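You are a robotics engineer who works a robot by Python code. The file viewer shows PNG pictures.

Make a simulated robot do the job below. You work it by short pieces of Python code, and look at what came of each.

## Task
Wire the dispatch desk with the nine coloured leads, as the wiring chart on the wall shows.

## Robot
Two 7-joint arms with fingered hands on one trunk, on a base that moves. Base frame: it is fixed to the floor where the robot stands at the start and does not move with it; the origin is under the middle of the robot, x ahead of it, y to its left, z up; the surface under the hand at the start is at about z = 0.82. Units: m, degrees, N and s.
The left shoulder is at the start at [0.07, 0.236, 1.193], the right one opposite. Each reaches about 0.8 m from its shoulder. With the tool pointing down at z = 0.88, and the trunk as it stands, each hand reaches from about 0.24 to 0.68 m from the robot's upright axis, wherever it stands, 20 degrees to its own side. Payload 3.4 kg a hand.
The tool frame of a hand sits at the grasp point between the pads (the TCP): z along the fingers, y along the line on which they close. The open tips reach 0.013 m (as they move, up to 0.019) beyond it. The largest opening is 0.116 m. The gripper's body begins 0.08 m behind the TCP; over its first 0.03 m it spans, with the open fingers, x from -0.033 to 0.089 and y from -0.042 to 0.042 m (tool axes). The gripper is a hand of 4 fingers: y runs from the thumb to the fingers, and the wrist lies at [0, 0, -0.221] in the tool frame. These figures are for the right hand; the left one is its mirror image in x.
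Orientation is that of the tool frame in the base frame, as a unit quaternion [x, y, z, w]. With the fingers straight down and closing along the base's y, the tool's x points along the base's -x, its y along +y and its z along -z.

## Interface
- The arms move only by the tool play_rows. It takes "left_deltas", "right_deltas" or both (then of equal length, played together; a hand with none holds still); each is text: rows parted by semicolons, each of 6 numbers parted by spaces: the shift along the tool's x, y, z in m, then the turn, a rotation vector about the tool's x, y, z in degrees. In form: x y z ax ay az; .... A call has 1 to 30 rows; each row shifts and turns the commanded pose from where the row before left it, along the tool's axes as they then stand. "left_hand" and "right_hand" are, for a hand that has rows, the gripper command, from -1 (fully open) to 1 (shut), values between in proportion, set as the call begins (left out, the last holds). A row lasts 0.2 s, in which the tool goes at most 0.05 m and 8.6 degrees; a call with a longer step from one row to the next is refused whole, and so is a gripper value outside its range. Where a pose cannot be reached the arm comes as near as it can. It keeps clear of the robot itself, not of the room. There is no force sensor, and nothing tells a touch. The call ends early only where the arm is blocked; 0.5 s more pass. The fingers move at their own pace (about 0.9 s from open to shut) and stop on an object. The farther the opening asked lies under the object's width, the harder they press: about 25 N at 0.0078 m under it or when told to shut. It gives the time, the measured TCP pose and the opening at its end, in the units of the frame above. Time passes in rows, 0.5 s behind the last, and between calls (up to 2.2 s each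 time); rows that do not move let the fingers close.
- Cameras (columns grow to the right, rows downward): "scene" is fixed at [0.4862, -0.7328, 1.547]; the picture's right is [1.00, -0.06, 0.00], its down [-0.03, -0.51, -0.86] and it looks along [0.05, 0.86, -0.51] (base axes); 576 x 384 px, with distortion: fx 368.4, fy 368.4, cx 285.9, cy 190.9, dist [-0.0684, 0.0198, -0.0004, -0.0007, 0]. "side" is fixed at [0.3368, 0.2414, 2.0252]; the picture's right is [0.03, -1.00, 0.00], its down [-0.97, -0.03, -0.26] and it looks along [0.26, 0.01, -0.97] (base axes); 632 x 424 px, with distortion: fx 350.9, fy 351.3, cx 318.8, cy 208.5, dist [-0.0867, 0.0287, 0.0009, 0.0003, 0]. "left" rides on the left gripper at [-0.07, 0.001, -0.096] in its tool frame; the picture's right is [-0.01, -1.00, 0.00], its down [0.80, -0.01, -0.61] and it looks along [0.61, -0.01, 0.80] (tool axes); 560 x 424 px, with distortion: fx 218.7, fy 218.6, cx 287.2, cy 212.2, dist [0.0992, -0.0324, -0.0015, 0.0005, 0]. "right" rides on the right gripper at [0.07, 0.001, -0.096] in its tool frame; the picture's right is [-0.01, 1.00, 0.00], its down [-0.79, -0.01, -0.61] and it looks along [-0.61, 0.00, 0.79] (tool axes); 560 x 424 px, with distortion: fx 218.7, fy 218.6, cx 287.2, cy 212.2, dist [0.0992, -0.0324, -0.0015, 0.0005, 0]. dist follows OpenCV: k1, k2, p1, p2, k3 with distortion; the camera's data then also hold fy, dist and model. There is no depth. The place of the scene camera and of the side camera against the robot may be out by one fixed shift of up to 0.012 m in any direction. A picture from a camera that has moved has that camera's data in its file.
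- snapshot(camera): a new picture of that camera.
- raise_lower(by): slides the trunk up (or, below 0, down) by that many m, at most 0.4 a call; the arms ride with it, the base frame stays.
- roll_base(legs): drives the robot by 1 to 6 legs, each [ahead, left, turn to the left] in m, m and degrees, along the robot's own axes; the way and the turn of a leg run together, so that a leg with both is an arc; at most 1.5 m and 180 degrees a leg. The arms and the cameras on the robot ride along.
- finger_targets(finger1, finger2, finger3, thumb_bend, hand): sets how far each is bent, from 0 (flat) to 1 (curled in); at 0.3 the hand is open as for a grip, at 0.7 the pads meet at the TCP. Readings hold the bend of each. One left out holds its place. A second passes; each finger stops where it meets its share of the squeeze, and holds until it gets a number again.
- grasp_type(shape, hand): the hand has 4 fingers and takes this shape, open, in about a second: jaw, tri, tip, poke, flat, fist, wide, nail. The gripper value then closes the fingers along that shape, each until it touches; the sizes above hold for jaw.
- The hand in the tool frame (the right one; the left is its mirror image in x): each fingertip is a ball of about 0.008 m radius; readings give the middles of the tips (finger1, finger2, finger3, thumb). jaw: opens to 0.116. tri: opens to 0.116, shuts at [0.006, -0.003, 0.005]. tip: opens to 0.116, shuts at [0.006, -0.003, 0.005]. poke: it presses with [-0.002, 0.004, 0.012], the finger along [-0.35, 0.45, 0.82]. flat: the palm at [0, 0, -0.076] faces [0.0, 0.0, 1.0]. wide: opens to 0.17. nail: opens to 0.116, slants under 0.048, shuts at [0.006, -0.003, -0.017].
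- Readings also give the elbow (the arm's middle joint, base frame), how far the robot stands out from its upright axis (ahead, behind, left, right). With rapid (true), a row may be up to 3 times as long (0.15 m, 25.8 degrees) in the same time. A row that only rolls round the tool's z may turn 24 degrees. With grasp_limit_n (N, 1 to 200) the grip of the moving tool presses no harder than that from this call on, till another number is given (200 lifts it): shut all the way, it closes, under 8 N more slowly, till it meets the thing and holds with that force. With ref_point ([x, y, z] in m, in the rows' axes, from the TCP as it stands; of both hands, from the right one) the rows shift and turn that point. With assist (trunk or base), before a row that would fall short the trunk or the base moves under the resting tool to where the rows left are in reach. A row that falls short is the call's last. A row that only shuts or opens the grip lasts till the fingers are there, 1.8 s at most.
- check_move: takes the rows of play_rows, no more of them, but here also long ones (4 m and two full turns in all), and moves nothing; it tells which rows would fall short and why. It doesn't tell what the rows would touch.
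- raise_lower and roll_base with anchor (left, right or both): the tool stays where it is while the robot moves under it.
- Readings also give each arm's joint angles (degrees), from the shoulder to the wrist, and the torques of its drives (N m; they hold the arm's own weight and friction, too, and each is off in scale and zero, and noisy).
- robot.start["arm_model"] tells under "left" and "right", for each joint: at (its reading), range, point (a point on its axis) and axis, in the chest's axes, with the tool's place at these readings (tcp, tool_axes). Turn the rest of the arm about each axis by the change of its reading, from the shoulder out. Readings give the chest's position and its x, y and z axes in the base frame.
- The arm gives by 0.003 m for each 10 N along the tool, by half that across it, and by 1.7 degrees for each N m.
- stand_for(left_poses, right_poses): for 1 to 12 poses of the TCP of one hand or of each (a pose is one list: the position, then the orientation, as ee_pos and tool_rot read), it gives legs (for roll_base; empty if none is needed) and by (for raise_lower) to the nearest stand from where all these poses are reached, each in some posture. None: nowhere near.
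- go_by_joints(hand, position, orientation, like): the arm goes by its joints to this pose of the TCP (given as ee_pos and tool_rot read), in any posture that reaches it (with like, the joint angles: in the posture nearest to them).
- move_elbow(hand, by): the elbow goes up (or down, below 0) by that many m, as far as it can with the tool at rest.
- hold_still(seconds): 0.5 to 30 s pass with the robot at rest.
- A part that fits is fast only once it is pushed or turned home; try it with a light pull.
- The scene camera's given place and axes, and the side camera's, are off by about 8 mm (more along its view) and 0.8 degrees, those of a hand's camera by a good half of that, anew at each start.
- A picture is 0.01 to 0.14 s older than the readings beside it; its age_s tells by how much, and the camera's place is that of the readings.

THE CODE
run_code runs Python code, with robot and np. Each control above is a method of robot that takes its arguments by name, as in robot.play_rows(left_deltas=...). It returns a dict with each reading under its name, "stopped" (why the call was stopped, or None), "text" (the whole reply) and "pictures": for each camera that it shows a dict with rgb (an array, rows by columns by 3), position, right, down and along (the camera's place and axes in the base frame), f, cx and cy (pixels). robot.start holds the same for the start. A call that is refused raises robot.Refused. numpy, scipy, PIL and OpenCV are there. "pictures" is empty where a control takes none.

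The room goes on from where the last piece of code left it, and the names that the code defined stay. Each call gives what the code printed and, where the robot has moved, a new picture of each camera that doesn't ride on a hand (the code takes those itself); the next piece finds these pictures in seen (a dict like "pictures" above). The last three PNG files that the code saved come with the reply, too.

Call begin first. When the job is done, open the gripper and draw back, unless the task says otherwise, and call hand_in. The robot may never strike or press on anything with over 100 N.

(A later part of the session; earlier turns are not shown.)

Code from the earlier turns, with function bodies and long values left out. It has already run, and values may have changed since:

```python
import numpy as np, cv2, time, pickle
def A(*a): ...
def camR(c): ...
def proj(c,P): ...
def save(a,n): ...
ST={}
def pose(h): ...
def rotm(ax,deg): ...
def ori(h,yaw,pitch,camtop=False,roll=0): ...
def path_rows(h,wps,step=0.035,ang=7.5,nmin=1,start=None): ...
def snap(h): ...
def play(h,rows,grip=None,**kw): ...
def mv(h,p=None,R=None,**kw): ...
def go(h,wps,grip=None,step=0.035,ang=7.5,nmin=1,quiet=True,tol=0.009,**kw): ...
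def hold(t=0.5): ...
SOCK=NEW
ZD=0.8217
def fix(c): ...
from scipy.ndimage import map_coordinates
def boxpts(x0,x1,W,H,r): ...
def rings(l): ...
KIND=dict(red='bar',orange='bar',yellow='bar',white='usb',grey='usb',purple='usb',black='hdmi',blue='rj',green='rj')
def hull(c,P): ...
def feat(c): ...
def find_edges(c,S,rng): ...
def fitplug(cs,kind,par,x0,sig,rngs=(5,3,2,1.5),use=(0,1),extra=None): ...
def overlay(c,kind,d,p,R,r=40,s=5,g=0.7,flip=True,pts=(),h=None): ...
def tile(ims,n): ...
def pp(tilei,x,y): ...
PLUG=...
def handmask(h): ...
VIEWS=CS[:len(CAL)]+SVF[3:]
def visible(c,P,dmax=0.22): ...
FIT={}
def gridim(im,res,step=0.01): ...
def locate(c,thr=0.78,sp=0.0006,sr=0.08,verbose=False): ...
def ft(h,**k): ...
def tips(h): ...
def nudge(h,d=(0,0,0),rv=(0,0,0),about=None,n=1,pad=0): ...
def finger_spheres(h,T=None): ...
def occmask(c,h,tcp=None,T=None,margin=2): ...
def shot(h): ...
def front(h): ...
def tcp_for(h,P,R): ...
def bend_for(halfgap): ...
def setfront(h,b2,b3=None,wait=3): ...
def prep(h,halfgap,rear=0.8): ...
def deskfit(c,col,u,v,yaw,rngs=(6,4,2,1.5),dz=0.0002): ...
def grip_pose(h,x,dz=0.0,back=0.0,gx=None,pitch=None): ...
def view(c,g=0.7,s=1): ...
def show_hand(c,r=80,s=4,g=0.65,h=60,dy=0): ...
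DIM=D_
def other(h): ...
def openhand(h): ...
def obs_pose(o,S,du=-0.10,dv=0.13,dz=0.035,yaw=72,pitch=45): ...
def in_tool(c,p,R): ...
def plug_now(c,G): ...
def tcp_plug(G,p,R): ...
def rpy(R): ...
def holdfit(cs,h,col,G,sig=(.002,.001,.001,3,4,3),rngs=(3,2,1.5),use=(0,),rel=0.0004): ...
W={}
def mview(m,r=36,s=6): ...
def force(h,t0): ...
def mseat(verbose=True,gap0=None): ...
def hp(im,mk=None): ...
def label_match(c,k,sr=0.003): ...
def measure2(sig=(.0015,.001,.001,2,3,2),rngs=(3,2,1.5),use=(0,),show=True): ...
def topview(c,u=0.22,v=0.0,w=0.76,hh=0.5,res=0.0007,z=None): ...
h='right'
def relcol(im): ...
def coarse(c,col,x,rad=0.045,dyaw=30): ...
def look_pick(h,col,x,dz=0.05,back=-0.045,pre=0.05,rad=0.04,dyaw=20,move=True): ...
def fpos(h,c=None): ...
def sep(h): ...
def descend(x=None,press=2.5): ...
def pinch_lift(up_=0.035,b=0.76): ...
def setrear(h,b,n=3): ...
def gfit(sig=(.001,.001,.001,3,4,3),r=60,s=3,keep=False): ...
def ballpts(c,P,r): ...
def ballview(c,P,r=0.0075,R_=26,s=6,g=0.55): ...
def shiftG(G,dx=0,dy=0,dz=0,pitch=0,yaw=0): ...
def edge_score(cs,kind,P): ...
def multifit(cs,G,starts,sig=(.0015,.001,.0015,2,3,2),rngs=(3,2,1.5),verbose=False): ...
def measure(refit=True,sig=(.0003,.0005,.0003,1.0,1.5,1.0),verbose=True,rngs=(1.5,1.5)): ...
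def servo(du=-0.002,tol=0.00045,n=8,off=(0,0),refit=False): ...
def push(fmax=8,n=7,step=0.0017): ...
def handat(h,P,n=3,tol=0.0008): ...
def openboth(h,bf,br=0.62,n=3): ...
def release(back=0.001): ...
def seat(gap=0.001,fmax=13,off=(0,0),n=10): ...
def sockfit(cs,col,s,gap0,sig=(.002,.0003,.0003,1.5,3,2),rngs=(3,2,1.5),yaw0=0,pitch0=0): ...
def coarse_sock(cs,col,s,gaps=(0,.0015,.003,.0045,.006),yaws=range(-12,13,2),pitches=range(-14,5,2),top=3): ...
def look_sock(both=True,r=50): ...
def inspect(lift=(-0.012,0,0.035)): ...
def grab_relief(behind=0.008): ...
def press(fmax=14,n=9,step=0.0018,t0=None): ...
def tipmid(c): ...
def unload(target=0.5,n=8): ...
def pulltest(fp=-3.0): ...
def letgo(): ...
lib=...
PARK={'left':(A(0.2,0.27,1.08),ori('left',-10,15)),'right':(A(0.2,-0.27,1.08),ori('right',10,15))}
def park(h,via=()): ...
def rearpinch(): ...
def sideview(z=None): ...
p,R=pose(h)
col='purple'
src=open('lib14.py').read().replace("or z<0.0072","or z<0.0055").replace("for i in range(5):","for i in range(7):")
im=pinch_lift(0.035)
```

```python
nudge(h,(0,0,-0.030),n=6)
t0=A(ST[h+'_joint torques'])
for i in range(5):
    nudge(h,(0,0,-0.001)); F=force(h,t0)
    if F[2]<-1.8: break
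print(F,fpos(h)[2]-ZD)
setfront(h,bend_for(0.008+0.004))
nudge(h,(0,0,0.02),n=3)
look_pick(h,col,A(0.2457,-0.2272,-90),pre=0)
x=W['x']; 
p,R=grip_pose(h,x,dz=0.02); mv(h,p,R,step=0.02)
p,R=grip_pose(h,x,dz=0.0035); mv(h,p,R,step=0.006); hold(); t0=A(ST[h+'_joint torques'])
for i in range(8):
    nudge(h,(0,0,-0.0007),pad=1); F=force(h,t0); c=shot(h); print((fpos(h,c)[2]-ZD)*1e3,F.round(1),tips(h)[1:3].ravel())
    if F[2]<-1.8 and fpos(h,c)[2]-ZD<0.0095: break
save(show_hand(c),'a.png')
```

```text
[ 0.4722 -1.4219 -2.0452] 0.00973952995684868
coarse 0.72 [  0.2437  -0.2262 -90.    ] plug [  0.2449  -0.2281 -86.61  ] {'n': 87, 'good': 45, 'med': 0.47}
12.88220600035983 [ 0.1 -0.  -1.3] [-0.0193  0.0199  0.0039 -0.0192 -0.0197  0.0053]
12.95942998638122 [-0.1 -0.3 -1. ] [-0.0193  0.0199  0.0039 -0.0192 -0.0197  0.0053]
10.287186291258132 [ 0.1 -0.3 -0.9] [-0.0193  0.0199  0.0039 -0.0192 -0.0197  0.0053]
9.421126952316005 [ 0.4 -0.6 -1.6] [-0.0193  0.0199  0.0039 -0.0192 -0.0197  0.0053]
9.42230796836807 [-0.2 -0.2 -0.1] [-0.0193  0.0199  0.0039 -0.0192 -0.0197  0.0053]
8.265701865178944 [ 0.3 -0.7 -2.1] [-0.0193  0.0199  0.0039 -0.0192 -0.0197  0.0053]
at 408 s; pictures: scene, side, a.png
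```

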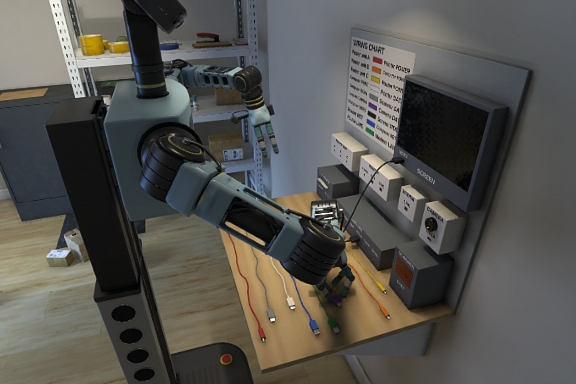

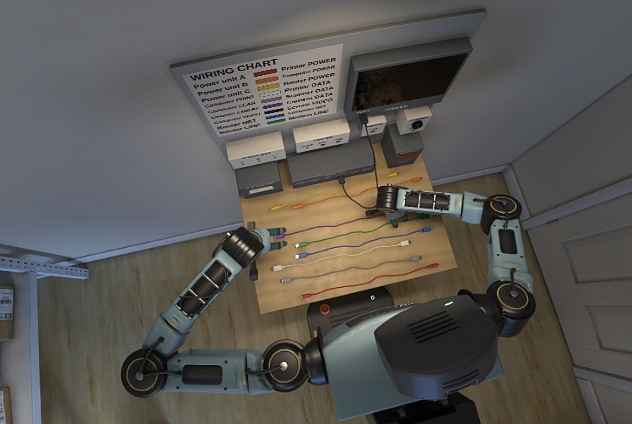

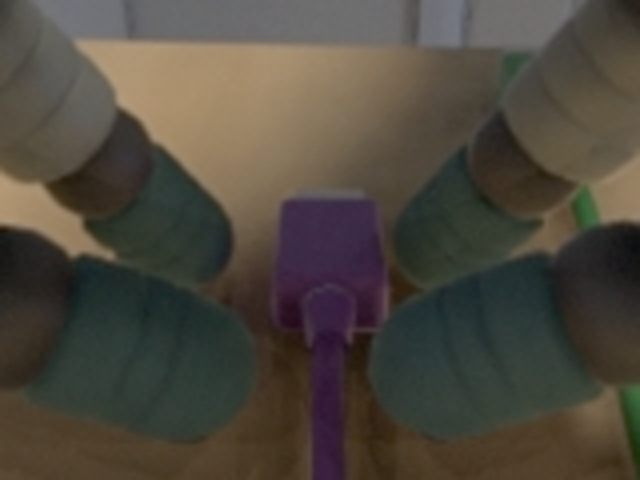

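```python
lib=r'''
TIPB={'right':A(0,0.0007,0),'left':A(0,0,0)}
def tips(h): return A(ST[h+'_fingertips'])+TIPB[h]
def front(h): return A(0.019 if h=='left' else -0.019,0,0.005)+TIPB[h]
def find_edges(c,S,rng):
    ts=np.arange(-rng-2,rng+2.01,0.25); q=S[:,None,4:6]+ts[None,:,None]*S[:,None,6:8]; f=feat(c)
    v=np.stack([map_coordinates(f[...,k],[q[...,1],q[...,0]],order=1,mode='nearest') for k in range(4)],2)
    g=np.linalg.norm(v[:,10:-6]-v[:,6:-10],axis=2); tt=ts[8:-8]
    qi=S[:,4:6]-3.0*S[:,6:8]; ref=np.median(np.stack([map_coordinates(f[...,k],[qi[:,1],qi[:,0]],order=1,mode='nearest') for k in range(4)],1),0)
    sat=np.linalg.norm(ref[:3])
    if sat>0.38:
        dd=np.linalg.norm(v[...,:3]-ref[:3],axis=2)/sat; din=dd[:,2:-14]; dout=dd[:,14:-2]
        gate=np.clip((dout-din)/0.25,0.02,1)*np.clip((0.95-din)/0.35,0.05,1)
    else: gate=np.ones_like(g)
    sc=g*gate*np.exp(-0.5*(tt/(rng*0.9))**2); j=sc.argmax(1); ar=np.arange(len(j)); gt=gate[ar,j]
    for _ in range(3):
        jm=np.clip(j-1,0,len(tt)-1); jp=np.clip(j+1,0,len(tt)-1)
        j=np.where(g[ar,jp]>g[ar,j],jp,np.where(g[ar,jm]>g[ar,j],jm,j))
    ok=(j>0)&(j<len(tt)-1); jj=np.clip(j,1,len(tt)-2)
    a,b,cc=g[ar,jj-1],g[ar,jj],g[ar,jj+1]; t=tt[jj]+0.25*np.clip(0.5*(a-cc)/(a-2*b+cc-1e-9),-1,1)
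    return t,np.where(ok,np.clip((b-0.03)/0.15,0,1)*gt,0)
def desk_near(c,x):
    "plug between the open tips: free place, weakly free height"
    col=W['col']; kind=KIND[col]; d=DIM[kind]; best=None; a=rotm('z',x[2])
    for lat in(0,-0.002,0.002):
        for al in(0,-0.003,0.003):
            x0=A(x[0],x[1],0)+a[:,1]*lat+a[:,0]*al
            par=lambda y:(A(y[0],y[1],ZD+d[2]/2+y[3]),rotm('z',y[2]),d)
            y,q=fitplug([c],kind,par,A(x0[0],x0[1],x[2],0),A(.003,.003,3,.001),rngs=(2.5,1.5),use=(0,)); sc=edge_score([c],kind,[par(y)])
            if best is None or sc>best[0]: best=(sc,y,q,par(y))
    return best
def centre(n=3):
    h=W['h']
    for i in range(n):
        c=shot(h); sc,y,q,(p,R,d)=desk_near(c,W['x']); T=((c['tcp'][0]+c['tips'][1:3]@c['tcp'][1].T).mean(0)-p)@R
        print('centre: tips in plug',(T*1e3).round(1),'yaw %.1f'%y[2],round(sc,2)); W['x']=y[:3]; W['near']=(c,p,R)
        if abs(T[1])<0.0008 or sc<0.4: break
        nudge(h,-R[:,1]*T[1]*0.85,pad=1)
    return overlay(c,KIND[W['col']],d,p,R,r=45,s=4)
def touch(press=1.8,n=9):
    h=W['h']; t0=A(ST[h+'_joint torques'])
    for i in range(n):
        z=fpos(h)[2]-ZD; nudge(h,(0,0,-0.0007 if z<0.011 else -0.0013),pad=1); F=force(h,t0); z=fpos(h,shot(h))[2]-ZD
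        if (F[2]<-press and z<0.0095) or F[2]<-2.2*press or z<0.0065: break
    print('touch: z %.1f'%(z*1e3),F.round(1))
def descend(press=1.8):
    h=W['h']; x=W['x']
    p,R=grip_pose(h,x,dz=0.02); mv(h,p,R,step=0.02)
    p,R=grip_pose(h,x,dz=0.004); mv(h,p,R,step=0.006); hold()
    im=centre(); touch(press); return im
def pinch_lift(up_=0.035,b=0.76):
    h,col=W['h'],W['col']; kind=KIND[col]; d=DIM[kind]
    c0=shot(h); sc,y,q,(p_,R_,_)=desk_near(c0,W['x']); G=in_tool(c0,p_,R_)
    ft(h,finger2=b,finger3=b); hold(); c1=shot(h); s1=sep(h)
    nudge(h,(0,0,up_),n=max(3,int(up_/0.007))); hold(); c2=shot(h)
    sc,G,q2,P=multifit([c2],G,[dict(dy=dy,dz=dz) for dy in(0,-.0015,.0015) for dz in(0,-.002)],sig=(.001,.001,.001,4,3,2)); W['G']=G
    print('sep %.1f -> %.1f'%(s1*1e3,sep(h)*1e3),'lifted',rpy(P[0][1]),round(sc,2),'tips in plug',(((c2['tips'][1:3]-G[0])@G[1])*1e3).round(1).ravel())
    return np.hstack([show_hand(c1,45,4,h=45),overlay(c2,kind,d,*P[0][:2],r=45,s=4)])
'''
open('lib22.py','w').write(lib); exec(lib)
nudge(h,(0,0,0.002),pad=1)
im=centre(); touch(); im2=pinch_lift(); save(np.hstack([im,im2]),'a.png'); print(tips(h))
```

```text
centre: tips in plug [-12.5   2.5   6.1] yaw -87.9 0.75
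centre: tips in plug [-15.7   1.1   7.7] yaw -87.9 0.77
centre: tips in plug [-12.8   0.9   7. ] yaw -86.2 0.8
touch: z 8.0 [-0.9  0.8 -2.8]
sep 29.1 -> 29.1 lifted [-89.3  -0.7  -1.6] 0.43 tips in plug [-10.4  16.8   1.6 -10.7 -12.2   4. ]
[[ 0.0194  0.0153 -0.0167]
 [-0.0192  0.0206  0.0053]
 [-0.0187 -0.0083  0.0018]
 [ 0.0196 -0.0132 -0.0159]]
at 419 s; pictures: scene, side, a.png
```

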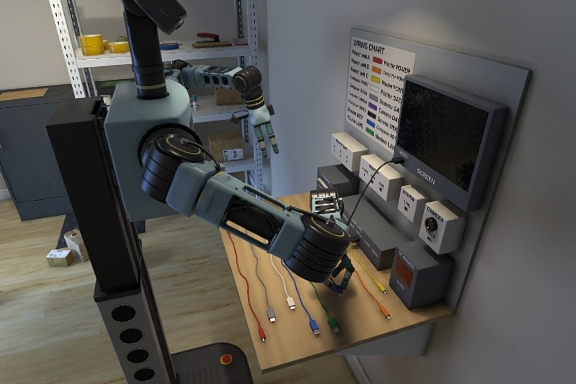

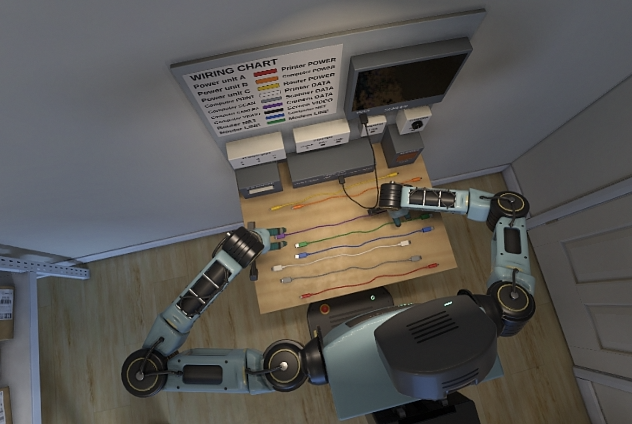

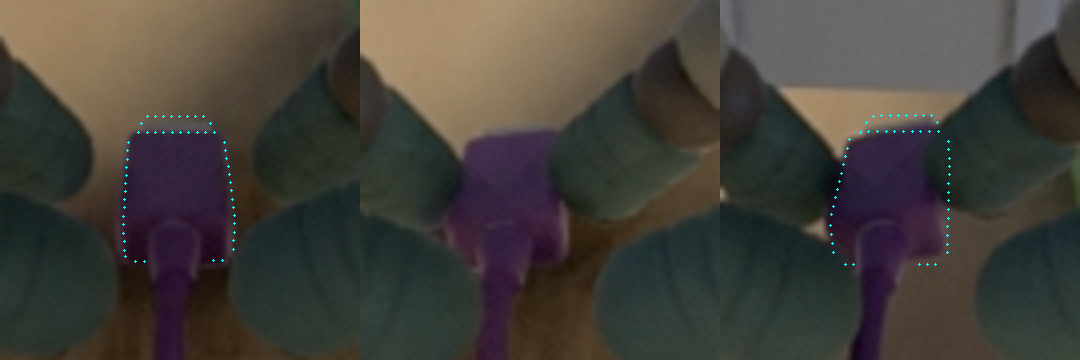

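```python
lib=r'''
def putdown(open_=True):
    h=W['h']; d=DIM[KIND[W['col']]]; z=fpos(h)[2]-ZD
    nudge(h,(0,0,0.0135-z),n=max(2,int(z/0.008))); hold(); t0=A(ST[h+'_joint torques'])
    for i in range(7):
        nudge(h,(0,0,-0.001),pad=1); F=force(h,t0)
        if F[2]<-1.8 and fpos(h)[2]-ZD<0.012: break
    nudge(h,(0,0,0.0012),pad=1); setfront(h,bend_for(d[1]/2+0.004)); nudge(h,(0,0,0.02),n=3)
def setsep(h,s,n=3):
    "front tips symmetric, s apart"
    b2=b3=0.7-(s/2-0.008)/0.146
    for i in range(n):
        ft(h,finger2=float(b2),finger3=float(b3)); T=A(ST[h+'_fingertips']); e2=T[1,1]-s/2; e3=-T[2,1]-s/2
        if max(abs(e2),abs(e3))<0.0009 or i==n-1: break
        b2+=0.6*e2/0.146; b3+=0.6*e3/0.146
    return T[1:3]
def descend(press=1.5):
    h=W['h']; x=W['x']; d=DIM[KIND[W['col']]]
    p,R=grip_pose(h,x,dz=0.02); mv(h,p,R,step=0.02)
    p,R=grip_pose(h,x,dz=0.004); mv(h,p,R,step=0.006); hold()
    im=centre(); z=fpos(h,shot(h))[2]-ZD; nudge(h,(0,0,0.0108-z),pad=1)
    print('pre',setsep(h,d[1]+0.0158,2).ravel()); touch(press); return im
'''
open('lib23.py','w').write(lib); exec(lib)
putdown()
im0=look_pick(h,col,A(0.2457,-0.2272,-90),pre=0)
im=descend(); im2=pinch_lift(); save(np.hstack([im,im2]),'a.png'); print(tips(h))
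```

```text
coarse 0.72 [  0.2427  -0.2262 -90.    ] plug [  0.2435  -0.2285 -88.798 ] {'n': 87, 'good': 46, 'med': 0.41}
centre: tips in plug [-15.2  -1.5   8.2] yaw -90.2 0.88
centre: tips in plug [-16.1  -0.8   9.2] yaw -90.6 0.83
pre [-0.0193  0.0161  0.0042 -0.0192 -0.0146  0.0039]
touch: z 8.8 [-2.  -0.3 -3.4]
sep 27.2 -> 27.2 lifted [-91.8  -2.5   2.6] 0.89 tips in plug [-17.8  13.7   5.9 -15.3 -13.4   5.4]
[[ 0.0194  0.0153 -0.0167]
 [-0.0191  0.0105  0.0034]
 [-0.0193 -0.0166  0.0053]
 [ 0.0196 -0.0132 -0.0159]]
at 443 s; pictures: scene, side, a.png
```

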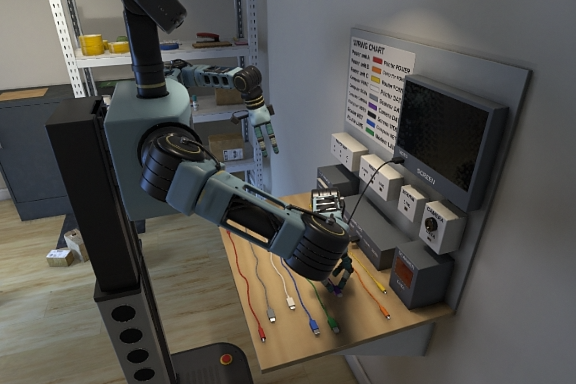

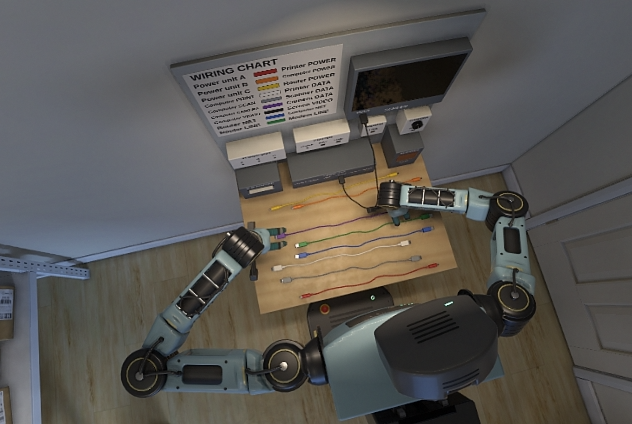

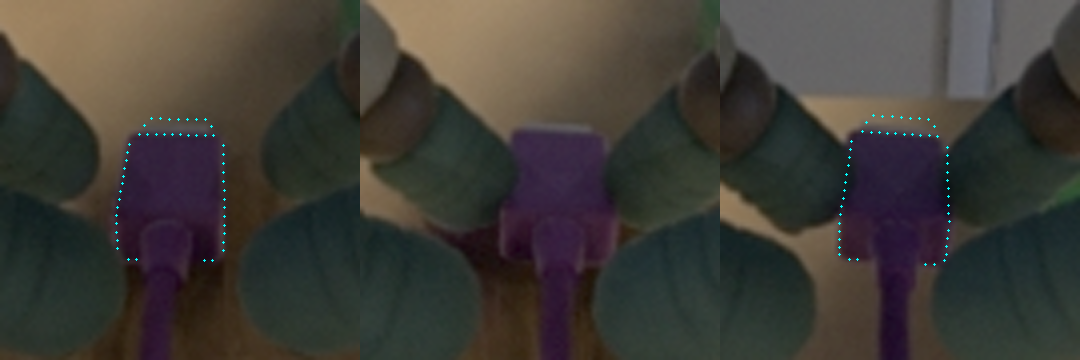

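```python
rearpinch(); im=gfit(keep=True,r=60,s=3)
G=W['G']; W['s']='ccam'; S=SOCK['ccam']; I3=np.eye(3)
go(h,[tcp_plug(G,(0.26,-0.23,0.90),rotm('z',-80)),tcp_plug(G,(0.34,-0.2,0.90),rotm('z',-10)),tcp_plug(G,(0.372,-0.17,0.89),I3)],step=0.02,ang=6)
go(h,[tcp_plug(G,S+A(-0.028,0,0.035),I3)],step=0.012); hold()
a=shot(h); save(np.hstack([im,view(a)[:360]]),'a.png')
```

```text
G fit [-92.5  -3.6   3.7] {'n': 27, 'good': 27, 'med': 0.14, 'dx': array([ 0. , -0.1, -0.1,  1.1, -1.2, -0.6])} sep 27.2 rear [ 0.0195  0.0083  0.0047  0.0183 -0.0073  0.0059]
at 455 s; pictures: scene, side, a.png
```

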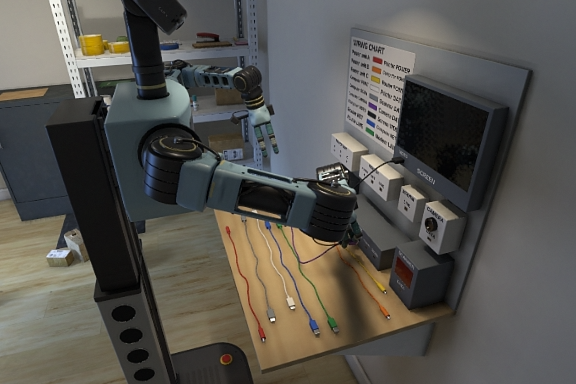

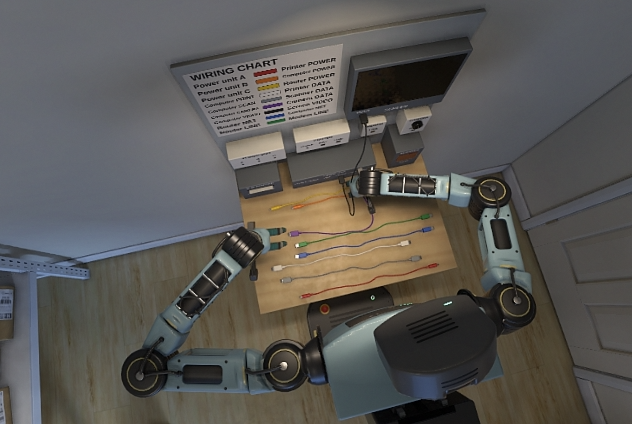

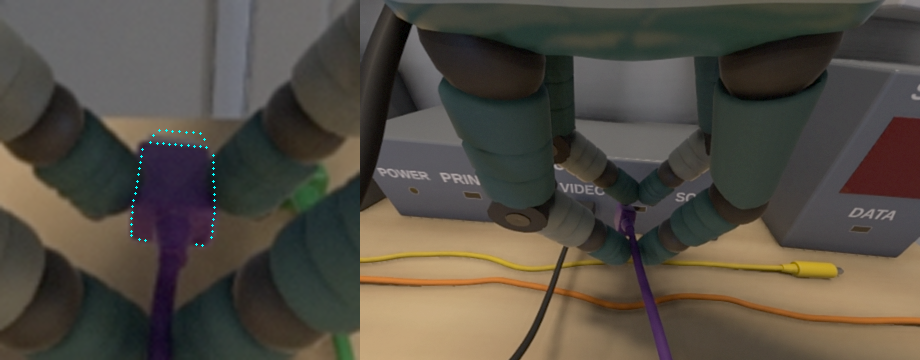

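```python
print(tips(h))
go(h,[tcp_plug(G,(0.372,-0.17,0.89),I3),tcp_plug(G,(0.34,-0.2,0.90),rotm('z',-10)),tcp_plug(G,(0.26,-0.23,0.90),rotm('z',-80))],step=0.02,ang=6)
setfront(h,0.6)
R=ori(h,-88,0); mv(h,tcp_for(h,A(0.255,-0.215,ZD+0.04),R),R,step=0.01,ang=5); hold()
a=shot(h); save(np.hstack([view(a),show_hand(a,53,4,h=53)]),'a.png'); print(tips(h))
```

```text
[[ 0.0195  0.0083  0.0047]
 [-0.0189  0.0041  0.0004]
 [-0.0193 -0.0094  0.0018]
 [ 0.0183 -0.0073  0.0059]]
[[ 0.0195  0.0083  0.0047]
 [-0.019   0.0225  0.0048]
 [-0.0193 -0.0212  0.005 ]
 [ 0.0183 -0.0073  0.0059]]
at 463 s; pictures: scene, side, a.png
```

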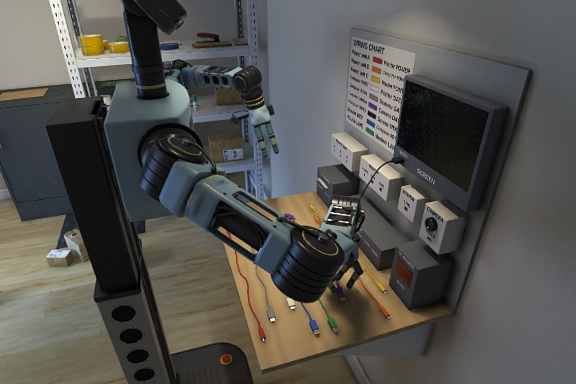

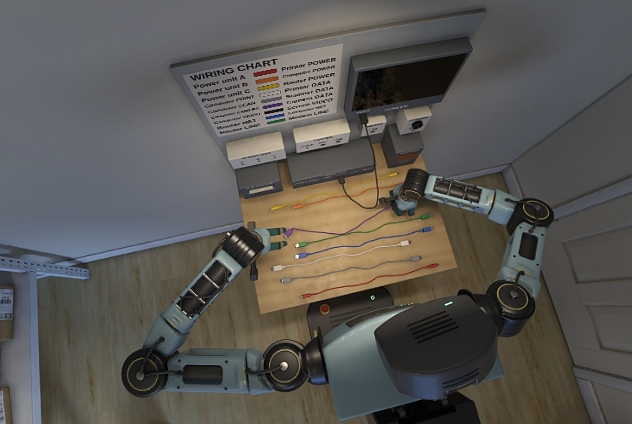

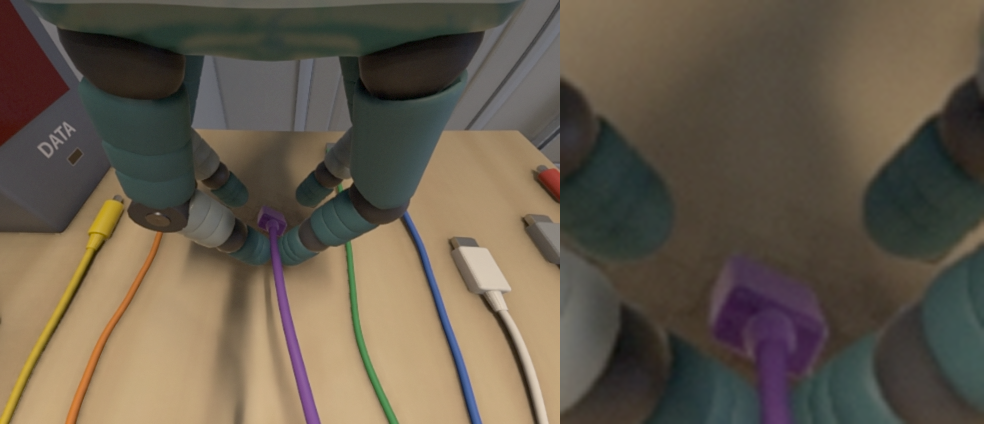

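```python
ims=[]
for z in(0.025,0.017,0.0115):
    nudge(h,(0,0,ZD+z-fpos(h)[2]),n=3,pad=1); a=shot(h); ims.append(show_hand(a,53,4,h=53)); print(fpos(h,a)[2]-ZD)
save(np.hstack(ims),'a.png')
```

```text
0.02473794942427099
0.016873962752281813
0.011278058783616096
at 466 s; pictures: scene, side, a.png
```

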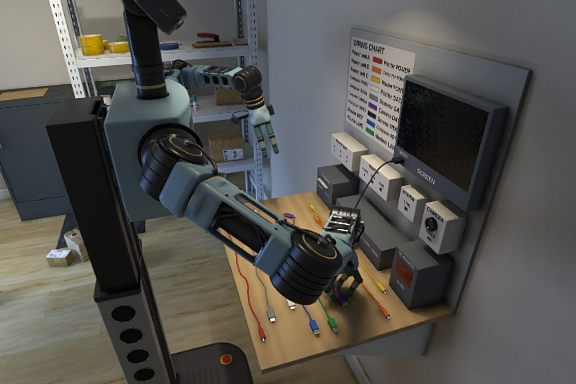

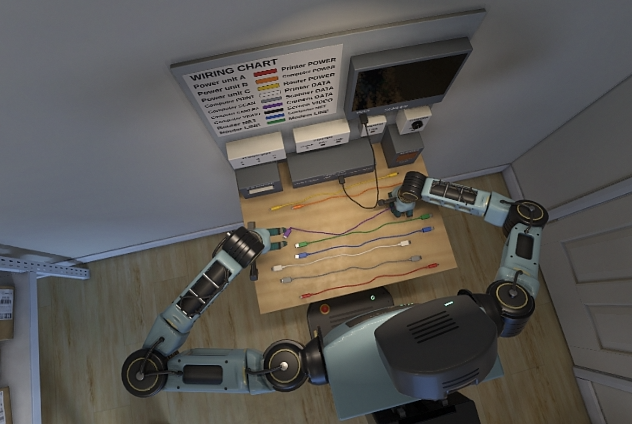

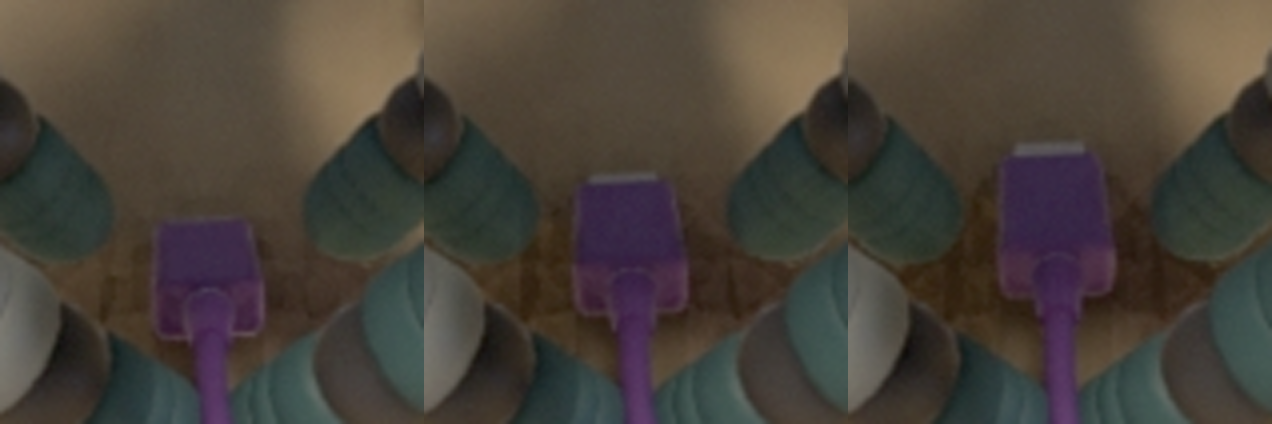

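```python
lib=r'''
def tiltfit(c,x0s=None):
    "plug resting on its nose, rear raised"
    h,col=W['h'],W['col']; kind=KIND[col]; d=DIM[kind]; P0=fpos(h,c); Rt=c['tcp'][1]; f=Rt@A(1 if h=='left' else -1,0,0); yaw=np.degrees(np.arctan2(f[1],f[0])); best=None
    def par(y):
        R=rotm('z',y[2])@rotm('y',y[3]); ph=np.radians(y[3])
        z=max(d[2]/2*np.cos(ph)-0.0003,d[5]/2*np.cos(ph)+(d[3]-0.001)*np.sin(ph))
        return A(y[0],y[1],ZD+z+y[4]),R@rotm('x',y[5]),d
    for al in (x0s or (0.012,0.017,0.022,0.027,0.033)):
        for ph in(8,16):
            P=P0+rotm('z',yaw)[:,0]*al
            y,q=fitplug([c],kind,par,A(P[0],P[1],yaw,ph,0,0),A(.004,.003,4,5,.0007,2 if kind!='bar' else .01),rngs=(4,2.5,1.5),use=(0,)); sc=edge_score([c],kind,[par(y)])
            if best is None or sc>best[0]: best=(sc,y,q,par(y))
    sc,y,q,(p,R,_)=best; T=((c['tcp'][0]+c['tips'][1:3]@c['tcp'][1].T).mean(0)-p)@R
    print('tilt: score %.2f'%sc,'ypr',rpy(R),'tips in plug',(T*1e3).round(1),'tip height %.1f'%((P0[2]-ZD)*1e3)); W['G']=in_tool(c,p,R); W['T']=T; W['tp']=(p,R)
    return overlay(c,kind,d,p,R,r=53,s=4)
'''
open('lib24.py','w').write(lib); exec(lib)
ims=[tiltfit(a)]
f=rotm('z',-88)[:,0]
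nudge(h,-f*0.017,n=4,pad=1); a=shot(h); ims.append(tiltfit(a))
save(np.hstack(ims),'a.png')
```

```text
numpy/_core/fromnumeric.py:3860: RuntimeWarning: Mean of empty slice.
  return _methods._mean(a, axis=axis, dtype=dtype,
numpy/_core/_methods.py:144: RuntimeWarning: invalid value encountered in scalar divide
  ret = ret.dtype.type(ret / rcount)
tilt: score 0.59 ypr [-86.6  23.3   0.2] tips in plug [-13.4  -0.8   0.3] tip height 11.3
tilt: score 0.57 ypr [-88.   23.6  -1.1] tips in plug [-14.8  -0.3   0.3] tip height 11.7
at 467 s; pictures: scene, side, a.png
```

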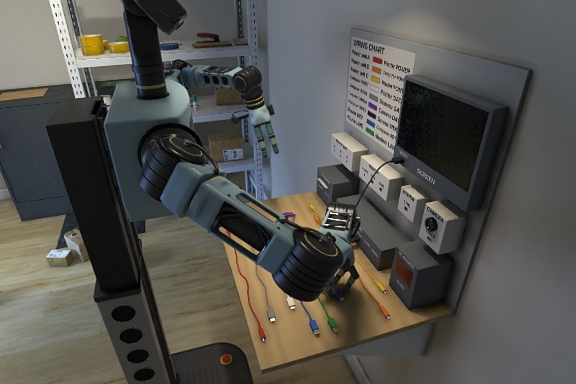

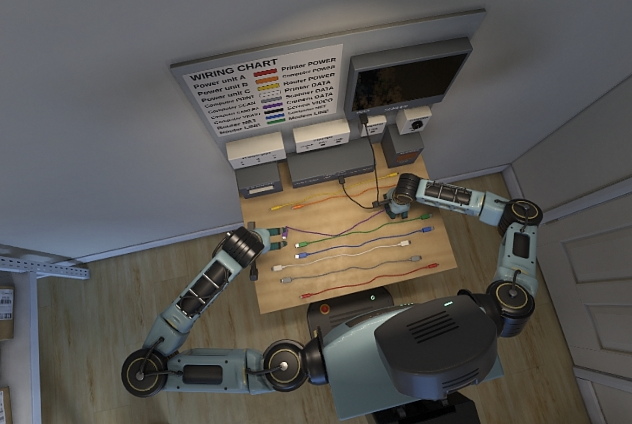

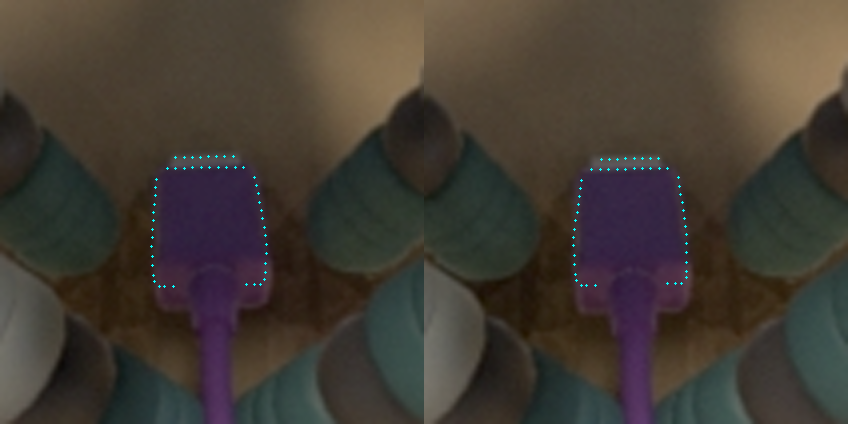

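```python
src=open('lib22.py').read().replace("gate=np.clip((dout-din)/0.25,0.02,1)*np.clip((0.95-din)/0.35,0.05,1)","gate=np.clip((dout-din)/0.25,0.02,1)*np.clip((1.15-din)/0.35,0.05,1)*np.clip((dout-0.6)/0.3,0.02,1)")
open('lib22.py','w').write(src); exec(src); exec(open('lib23.py').read())
import warnings; warnings.filterwarnings('ignore')
src=open('lib24.py').read().replace("for ph in(8,16):","for ph in(5,11,17):").replace("(0.012,0.017,0.022,0.027,0.033)","(0.013,0.018,0.023)"); open('lib24.py','w').write(src); exec(src)
ims=[tiltfit(a)]
f_=feat(a); print([f_[int(v),int(u)] for u,v in (proj(a,W['tp'][0]+W['tp'][1]@A(x,y,z)) for x,y,z in[(-.01,0,.004),(-.027,.006,-.001),(-.04,.012,-.01)])])
save(np.hstack(ims),'a.png')
```

```text
tilt: score 0.61 ypr [-85.7   7.5  -0.7] tips in plug [-16.6   0.4   5.5] tip height 11.7
[array([ 0.0638, -0.5011,  0.4373,  2.4721], dtype=float32), array([ 0.3906, -0.4287,  0.0381,  2.4429], dtype=float32), array([-0.3192,  0.1465,  0.1727,  2.4945], dtype=float32)]
at 467 s; pictures: a.png
```

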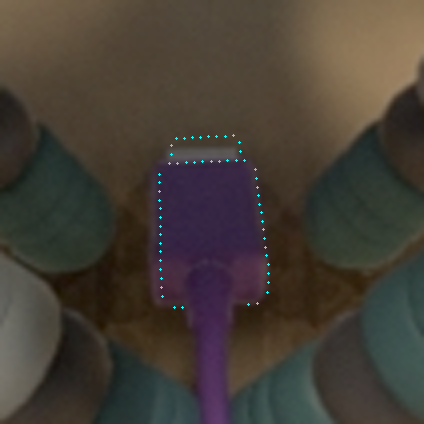

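```python
lib=r'''
RR=0.0012
def parts(kind,d):
    L,W_,H,Ln,Wn,Hn=d; e=0.3*RR
    if kind=='bar':
        body=rings([(0,W_/2-.0007),(-.0007,W_/2),(-L+.0007,W_/2),(-L,W_/2-.0007)]); nose=rings([(0,Wn/2),(Ln-.0015,Wn/2),(Ln,Wn/2-.001)]); loop=rings([(-L+0.0002,W_/2-0.0002)])
    else:
        body=boxpts(-L,0,W_,H,RR); nose=np.vstack([boxpts(0,Ln-0.002,Wn,Hn,0.0003),boxpts(Ln-0.001,Ln,Wn-0.001,Hn-0.0016,0.0003)])
        loop=A([[-L+e,W_/2-e,H/2-e],[-L+e,-W_/2+e,H/2-e],[-L+e,-W_/2+e,-H/2+e],[-L+e,W_/2-e,-H/2+e]])
    return body,nose,rings([(-L,0.0036),(-L-0.011,0.0026),(-L-0.02,0.0022)]),loop
def sil_samples(c,kind,d,p,R,use=(0,1),sp=1.5,occ=None):
    ps=parts(kind,d); hs=[hull(c,p+X@R.T) for X in ps]; polys=[uv[i].astype(np.float32) for i,uv in hs[:3]]; out=[]
    camx=(R.T@(c['position']-p))[0]; use=list(use)
    if 0 in use and camx<-d[0]-0.02: use.append(3)
    for j in use:
        idx,uv=hs[j]; cen=uv[idx].mean(0); X=ps[j]; Z=(p+X@R.T-c['position'])@c['along']
        for a,b in zip(idx,np.roll(idx,-1)):
            e=uv[b]-uv[a]; l=np.hypot(*e)
            if l<0.7: continue
            n=A(e[1],-e[0])/l
            if n@(uv[a]-cen)<0: n=-n
            m=max(1,int(l/sp))
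            for t in (np.arange(m)+.5)/m:
                q=uv[a]+t*e
                if not(4<q[0]<c['rgb'].shape[1]-5 and 4<q[1]<c['rgb'].shape[0]-5): continue
                if occ is not None and occ[int(round(q[1])),int(round(q[0]))]: continue
                if j==1 and X[a,0]*(1-t)+X[b,0]*t<0.001: continue
                ins=[cv2.pointPolygonTest(polys[k],(float(q[0]),float(q[1])),True) for k in range(3)]
                if ins[2]>-1.5: continue
                if j==1 and ins[0]>-1.5: continue
                if j==3 and ins[0]<2.2: continue
                if j==0 and ins[1]>-0.5 and camx>-0.002: continue
                out.append((j,a,b,t*Z[a]/(t*Z[a]+(1-t)*Z[b]),q[0],q[1],n[0],n[1]))
    return np.array(out).reshape(-1,8),polys
def samp3d(kind,d,S):
    ps=parts(kind,d); o=np.r_[0,np.cumsum([len(x) for x in ps])][S[:,0].astype(int)]; al=np.vstack(ps)
    return al[o+S[:,1].astype(int)]*(1-S[:,3:4])+al[o+S[:,2].astype(int)]*S[:,3:4]
def feat(c):
    if 'feat2' not in c:
        f=c['rgb'].astype(np.float32); m=f.mean(2,keepdims=True); n=cv2.GaussianBlur(m,(0,0),14)[...,None]+10
        c['feat2']=cv2.GaussianBlur(np.concatenate([(f-m)*1.6,m*0.9],2)/n,(0,0),0.55)
    return c['feat2']
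def find_edges(c,S,rng):
    ts=np.arange(-rng-.75,rng+.76,0.25); q=(S[:,None,4:6]+ts[None,:,None]*S[:,None,6:8]).astype(np.float32); f=feat(c)
    v=np.stack([map_coordinates(f[...,k],[q[...,1],q[...,0]],order=1,mode='nearest') for k in range(4)],2)
    g=np.linalg.norm(v[:,6:]-v[:,:-6],axis=2); tt=ts[3:-3]
    sc=g*np.exp(-0.5*(tt/(rng*0.9))**2); j=sc.argmax(1); ar=np.arange(len(j))
    for _ in range(3):
        jm=np.clip(j-1,0,len(tt)-1); jp=np.clip(j+1,0,len(tt)-1)
        j=np.where(g[ar,jp]>g[ar,j],jp,np.where(g[ar,jm]>g[ar,j],jm,j))
    ok=(j>0)&(j<len(tt)-1); jj=np.clip(j,1,len(tt)-2)
    a,b,cc=g[ar,jj-1],g[ar,jj],g[ar,jj+1]; t=tt[jj]+0.25*np.clip(0.5*(a-cc)/(a-2*b+cc-1e-9),-1,1)
    return t,np.where(ok,np.clip((b-0.04)/0.14,0,1),0)*np.where(S[:,0]==3,0.7,1)
def fitplug(cs,kind,par,x0,sig,rngs=(5,3,2,1.5),use=(0,1),extra=None):
    x=A(x0).copy(); sig=A(sig)
    def getall(x):
        r=par(x); return r if isinstance(r,list) else [r]*len(cs)
    for rng in rngs:
        data=[]; P=getall(x)
        for i,c in enumerate(cs):
            p,R,d=P[i]; S,_=sil_samples(c,kind,d,p,R,use,occ=c.get('occ'))
            if len(S)<3: continue
            t,w=find_edges(c,S,rng); data.append((i,S,S[:,4:6]+t[:,None]*S[:,6:8],w,d.copy(),samp3d(kind,d,S),camR(c)))
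        if not data: return x,dict(n=0,good=0,med=9)
        def res(x):
            r=[]; P=getall(x)
            for i,S,E,w,d0,X,_ in data:
                p,R,d=P[i]
                if np.any(d!=d0): X=samp3d(kind,d,S)
                r.append(((proj(cs[i],p+X@R.T)-E)*S[:,6:8]).sum(1))
            return np.concatenate(r)
        ww=np.concatenate([a[3] for a in data]); s0=max(0.2*rng,0.3)
        r=res(x); J=np.stack([(res(x+np.eye(len(x))[k]*sig[k]*0.05)-r)/0.05 for k in range(len(x))],1); dz=np.zeros(len(x)); z0=(x-x0)/sig
        for it in range(8):
            e=r+J@dz; wt=0.25*ww**2/s0**2/(1+(e/s0)**2)
            dz=-np.linalg.solve(J.T@(J*wt[:,None])+np.eye(len(x)),J.T@(wt*r)+z0)
        x=x+dz*sig
    e=np.abs(r+J@dz); return x,dict(n=len(e),good=int(((e<0.5)&(ww>0.3)).sum()),med=round(float(np.median(e[ww>0.3])),2) if (ww>0.3).any() else 9)
def edge_score(cs,kind,P):
    s=0;n=0
    for c,(p,R,d) in zip(cs,P):
        S_,_=sil_samples(c,kind,d,p,R,(0,),occ=c.get('occ'))
        if len(S_)<3: continue
        t,w=find_edges(c,S_,1.5); hz=np.where(np.abs(S_[:,7])>0.7,1.6,1); s+=(hz*w*np.exp(-0.5*(t/0.5)**2)).sum(); n+=(hz*np.where(S_[:,0]==3,0.7,1)).sum()
    return s/max(n,1)
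'''
open('lib25.py','w').write(lib); exec(lib)
exec(open('lib18.py').read().replace("ps=parts(kind,d)[0]\n        X=ps[sm[:,1].astype(int)]*(1-sm[:,3:4])+ps[sm[:,2].astype(int)]*sm[:,3:4]","X=samp3d(kind,d,sm)"))
DIM['usb']=A(.0275,.0165,.0085,.009,.012,.0045)
for (col_,e),(u,v) in PLUG.items():
    kind=KIND[col_]; yaw=90 if e=='L' else -90
    cs=[c for c in VIEWS if visible(c,A(u,v-np.sign(v)*0.012,ZD+0.005))]
    if len(cs)<2: continue
    n=len(cs)
    def par(x):
        d=np.r_[x[3:6],DIM[kind][3:]]
        if kind=='bar': d[2]=d[1]
        return [(A(x[0],x[1],ZD+d[2]/2)+x[6+3*i:9+3*i],rotm('z',x[2]),d) for i in range(n)]
    x0=np.r_[FIT[col_,e][:3],DIM[kind][:3],np.zeros(3*n)]
    x,q=fitplug(cs,kind,par,x0,np.r_[.003,.003,5,[.001]*3,[.0015,.001,.0008]*n],rngs=(5,4,3,2,1.5,1.5),use=(0,))
    print(col_,e,n,(x[3:6]*1e3).round(1),q)
save(tiltfit(a),'a.png')
```

```text
yellow L 4 [27.6 10.3 11.3] {'n': 235, 'good': 174, 'med': 0.27}
orange L 6 [28.  11.1 11.3] {'n': 440, 'good': 362, 'med': 0.18}
black L 3 [27.3 20.5 10. ] {'n': 245, 'good': 178, 'med': 0.08}
purple L 4 [27.4 16.6  9. ] {'n': 354, 'good': 342, 'med': 0.09}
green L 3 [26.8 14.5 13. ] {'n': 138, 'good': 114, 'med': 0.15}
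yellow R 3 [27.8 11.2 11.3] {'n': 238, 'good': 208, 'med': 0.12}
black R 3 [26.9 19.8 10.7] {'n': 395, 'good': 326, 'med': 0.12}
purple R 3 [27.5 16.4  9. ] {'n': 273, 'good': 255, 'med': 0.12}
blue L 3 [26.9 14.5 12.3] {'n': 186, 'good': 175, 'med': 0.1}
white L 3 [27.  16.6  9.5] {'n': 248, 'good': 200, 'med': 0.12}
grey L 2 [27.6 16.8  9.3] {'n': 149, 'good': 143, 'med': 0.08}
blue R 2 [27.  14.4 12.6] {'n': 193, 'good': 153, 'med': 0.14}
white R 2 [26.3 16.4  9.5] {'n': 131, 'good': 128, 'med': 0.08}
tilt: score 0.77 ypr [-86.8  14.5  -0.3] tips in plug [-15.4  -0.4   2.9] tip height 11.7
at 467 s; pictures: a.png
```

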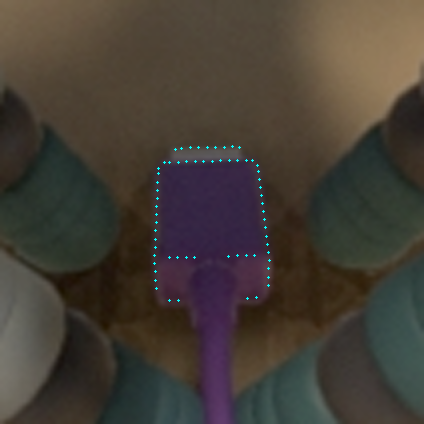

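```python
DIM=dict(bar=A(.0278,.0111,.0111,.009,.0055,.0055),usb=A(.0273,.0165,.009,.009,.012,.0045),hdmi=A(.0272,.0202,.0102,.009,.014,.0045),rj=A(.027,.0145,.0125,.012,.0115,.008))
lib=r'''
def hand_yaw(h):
    f=pose(h)[1]@A(1 if h=='left' else -1,0,0); return float(np.degrees(np.arctan2(f[1],f[0])))
def hand_pitch(h):
    f=pose(h)[1]@A(1 if h=='left' else -1,0,0); return float(np.degrees(np.arcsin(f[2])))
def setpitch(h,pitch,z=None,n=2):
    P=fpos(h); yaw=hand_yaw(h); R=ori(h,yaw,pitch)
    if z is not None: P=A(P[0],P[1],ZD+z)
    rows,_=path_rows(h,[(tcp_for(h,P,R),R)],step=0.006,ang=4,nmin=n); play(h,rows+[np.zeros(6)])
def regrip_close(up_=0.03):
    h,col=W['h'],W['col']; kind=KIND[col]; d=DIM[kind]
    ft(h,finger2=0.76,finger3=0.76); hold(); s1=sep(h)
    nudge(h,(0,0,up_),n=5); hold(); c2=shot(h)
    sc,G,q2,P=multifit([c2],W['G'],[dict(dy=dy,pitch=pt) for dy in(0,-.0015,.0015) for pt in(0,5)],sig=(.001,.001,.001,3,3,2)); W['G']=G
    th=np.degrees(np.arcsin(G[1][2,0]))
    print('sep %.1f -> %.1f'%(s1*1e3,sep(h)*1e3),'lifted',rpy(P[0][1]),'theta %.1f'%th,round(sc,2),'tips in plug',(((c2['tips'][1:3]-G[0])@G[1])*1e3).round(1).ravel())
    return overlay(c2,kind,d,*P[0][:2],r=53,s=4)
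'''
open('lib26.py','w').write(lib); exec(lib)
setpitch(h,-3,0.0102); a=shot(h); ims=[tiltfit(a)]
if abs(W['T'][2])<0.0022:
    ims.append(regrip_close())
save(np.hstack(ims),'a.png')
```

```text
tilt: score 0.86 ypr [-86.4  15.1  -0.6] tips in plug [-14.   -0.2  -0.4] tip height 8.3
sep 28.1 -> 28.1 lifted [-86.4  14.3   0.8] theta 10.8 0.81 tips in plug [-15.3  14.4   0.1 -15.  -13.7   1.4]
at 472 s; pictures: scene, side, a.png
```

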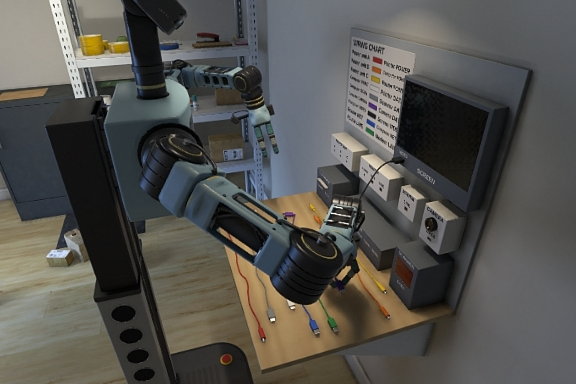

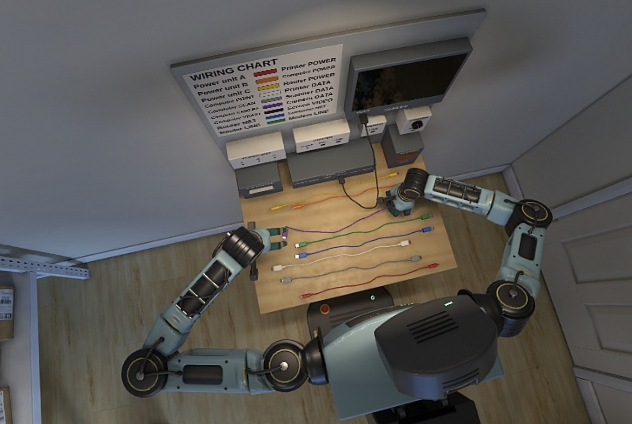

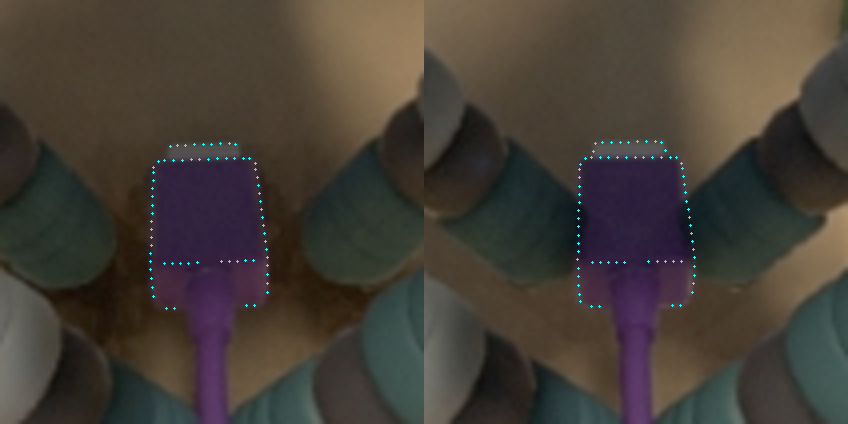

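```python
lib=r'''
I3=np.eye(3)
def measure2(sig=(.001,.0007,.001,2,2,1.5),starts=None):
    h,col=W['h'],W['col']; a=locate(shot(h)); b=locate(shot(other(h))); b['occ']=b['occ']|occmask(b,h,a['tcp'],a['tips'],margin=0); kind=KIND[col]; S=SOCK[W['s']]
    sc,G,q,P=multifit([a,b],W['G'],starts or [dict(dx=s*.0016,dz=-s*.0012,pitch=pt) for s in(0,1,-1) for pt in(0,3,-3)],sig=sig); p,R,d=P[0]
    dG=(W['G'][1].T@(G[0]-W['G'][0])*1e3).round(1)
    print('2view %.2f tip'%sc,((p+R[:,0]*d[3]-S)*1e3).round(1),rpy(R),'change',dG,rpy(W['G'][1].T@G[1]),'tips in plug',(((a['tips'][1:3].mean(0)-G[0])@G[1])*1e3).round(1),a['labels'],b['labels'])
    W['G']=G; W['ab']=(a,b)
    return np.hstack([overlay(a,kind,d,*P[0][:2],r=50,s=4,pts=[S],g=0.6),overlay(b,kind,d,*P[1][:2],r=25,s=8,g=0.6,pts=[S])])
'''
open('lib27.py','w').write(lib); exec(lib)
G=W['G']
go(h,[tcp_plug(G,(0.26,-0.23,0.90),rotm('z',-80)),tcp_plug(G,(0.34,-0.2,0.90),rotm('z',-10)),tcp_plug(G,(0.372,-0.17,0.89),I3)],step=0.02,ang=6)
go(h,[tcp_plug(G,S+A(-0.028,0,0.03),I3)],step=0.012)
p,R=obs_pose('left',S+A(0,0,0.03),dv=0.15)
go('left',[(p+A(-0.02,0.06,0.05),R),(p,R)]); hold()
im=measure2(); a,b=W['ab']; save(im,'a.png'); save(np.hstack([view(a),view(b)]),'b.png')
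```

```text
2view 0.86 tip [-17.9   0.4  29.8] [ 1.   0.2 -0.6] change [ 1.6  0.1 -1.1] [ 0.8  0.3 -0.6] tips in plug [-16.8   0.5   1.8] ['cprint', 'scan'] ['cnet', 'cpow', 'cprint', 'cvid']
at 482 s; pictures: scene, side, a.png, b.png
```

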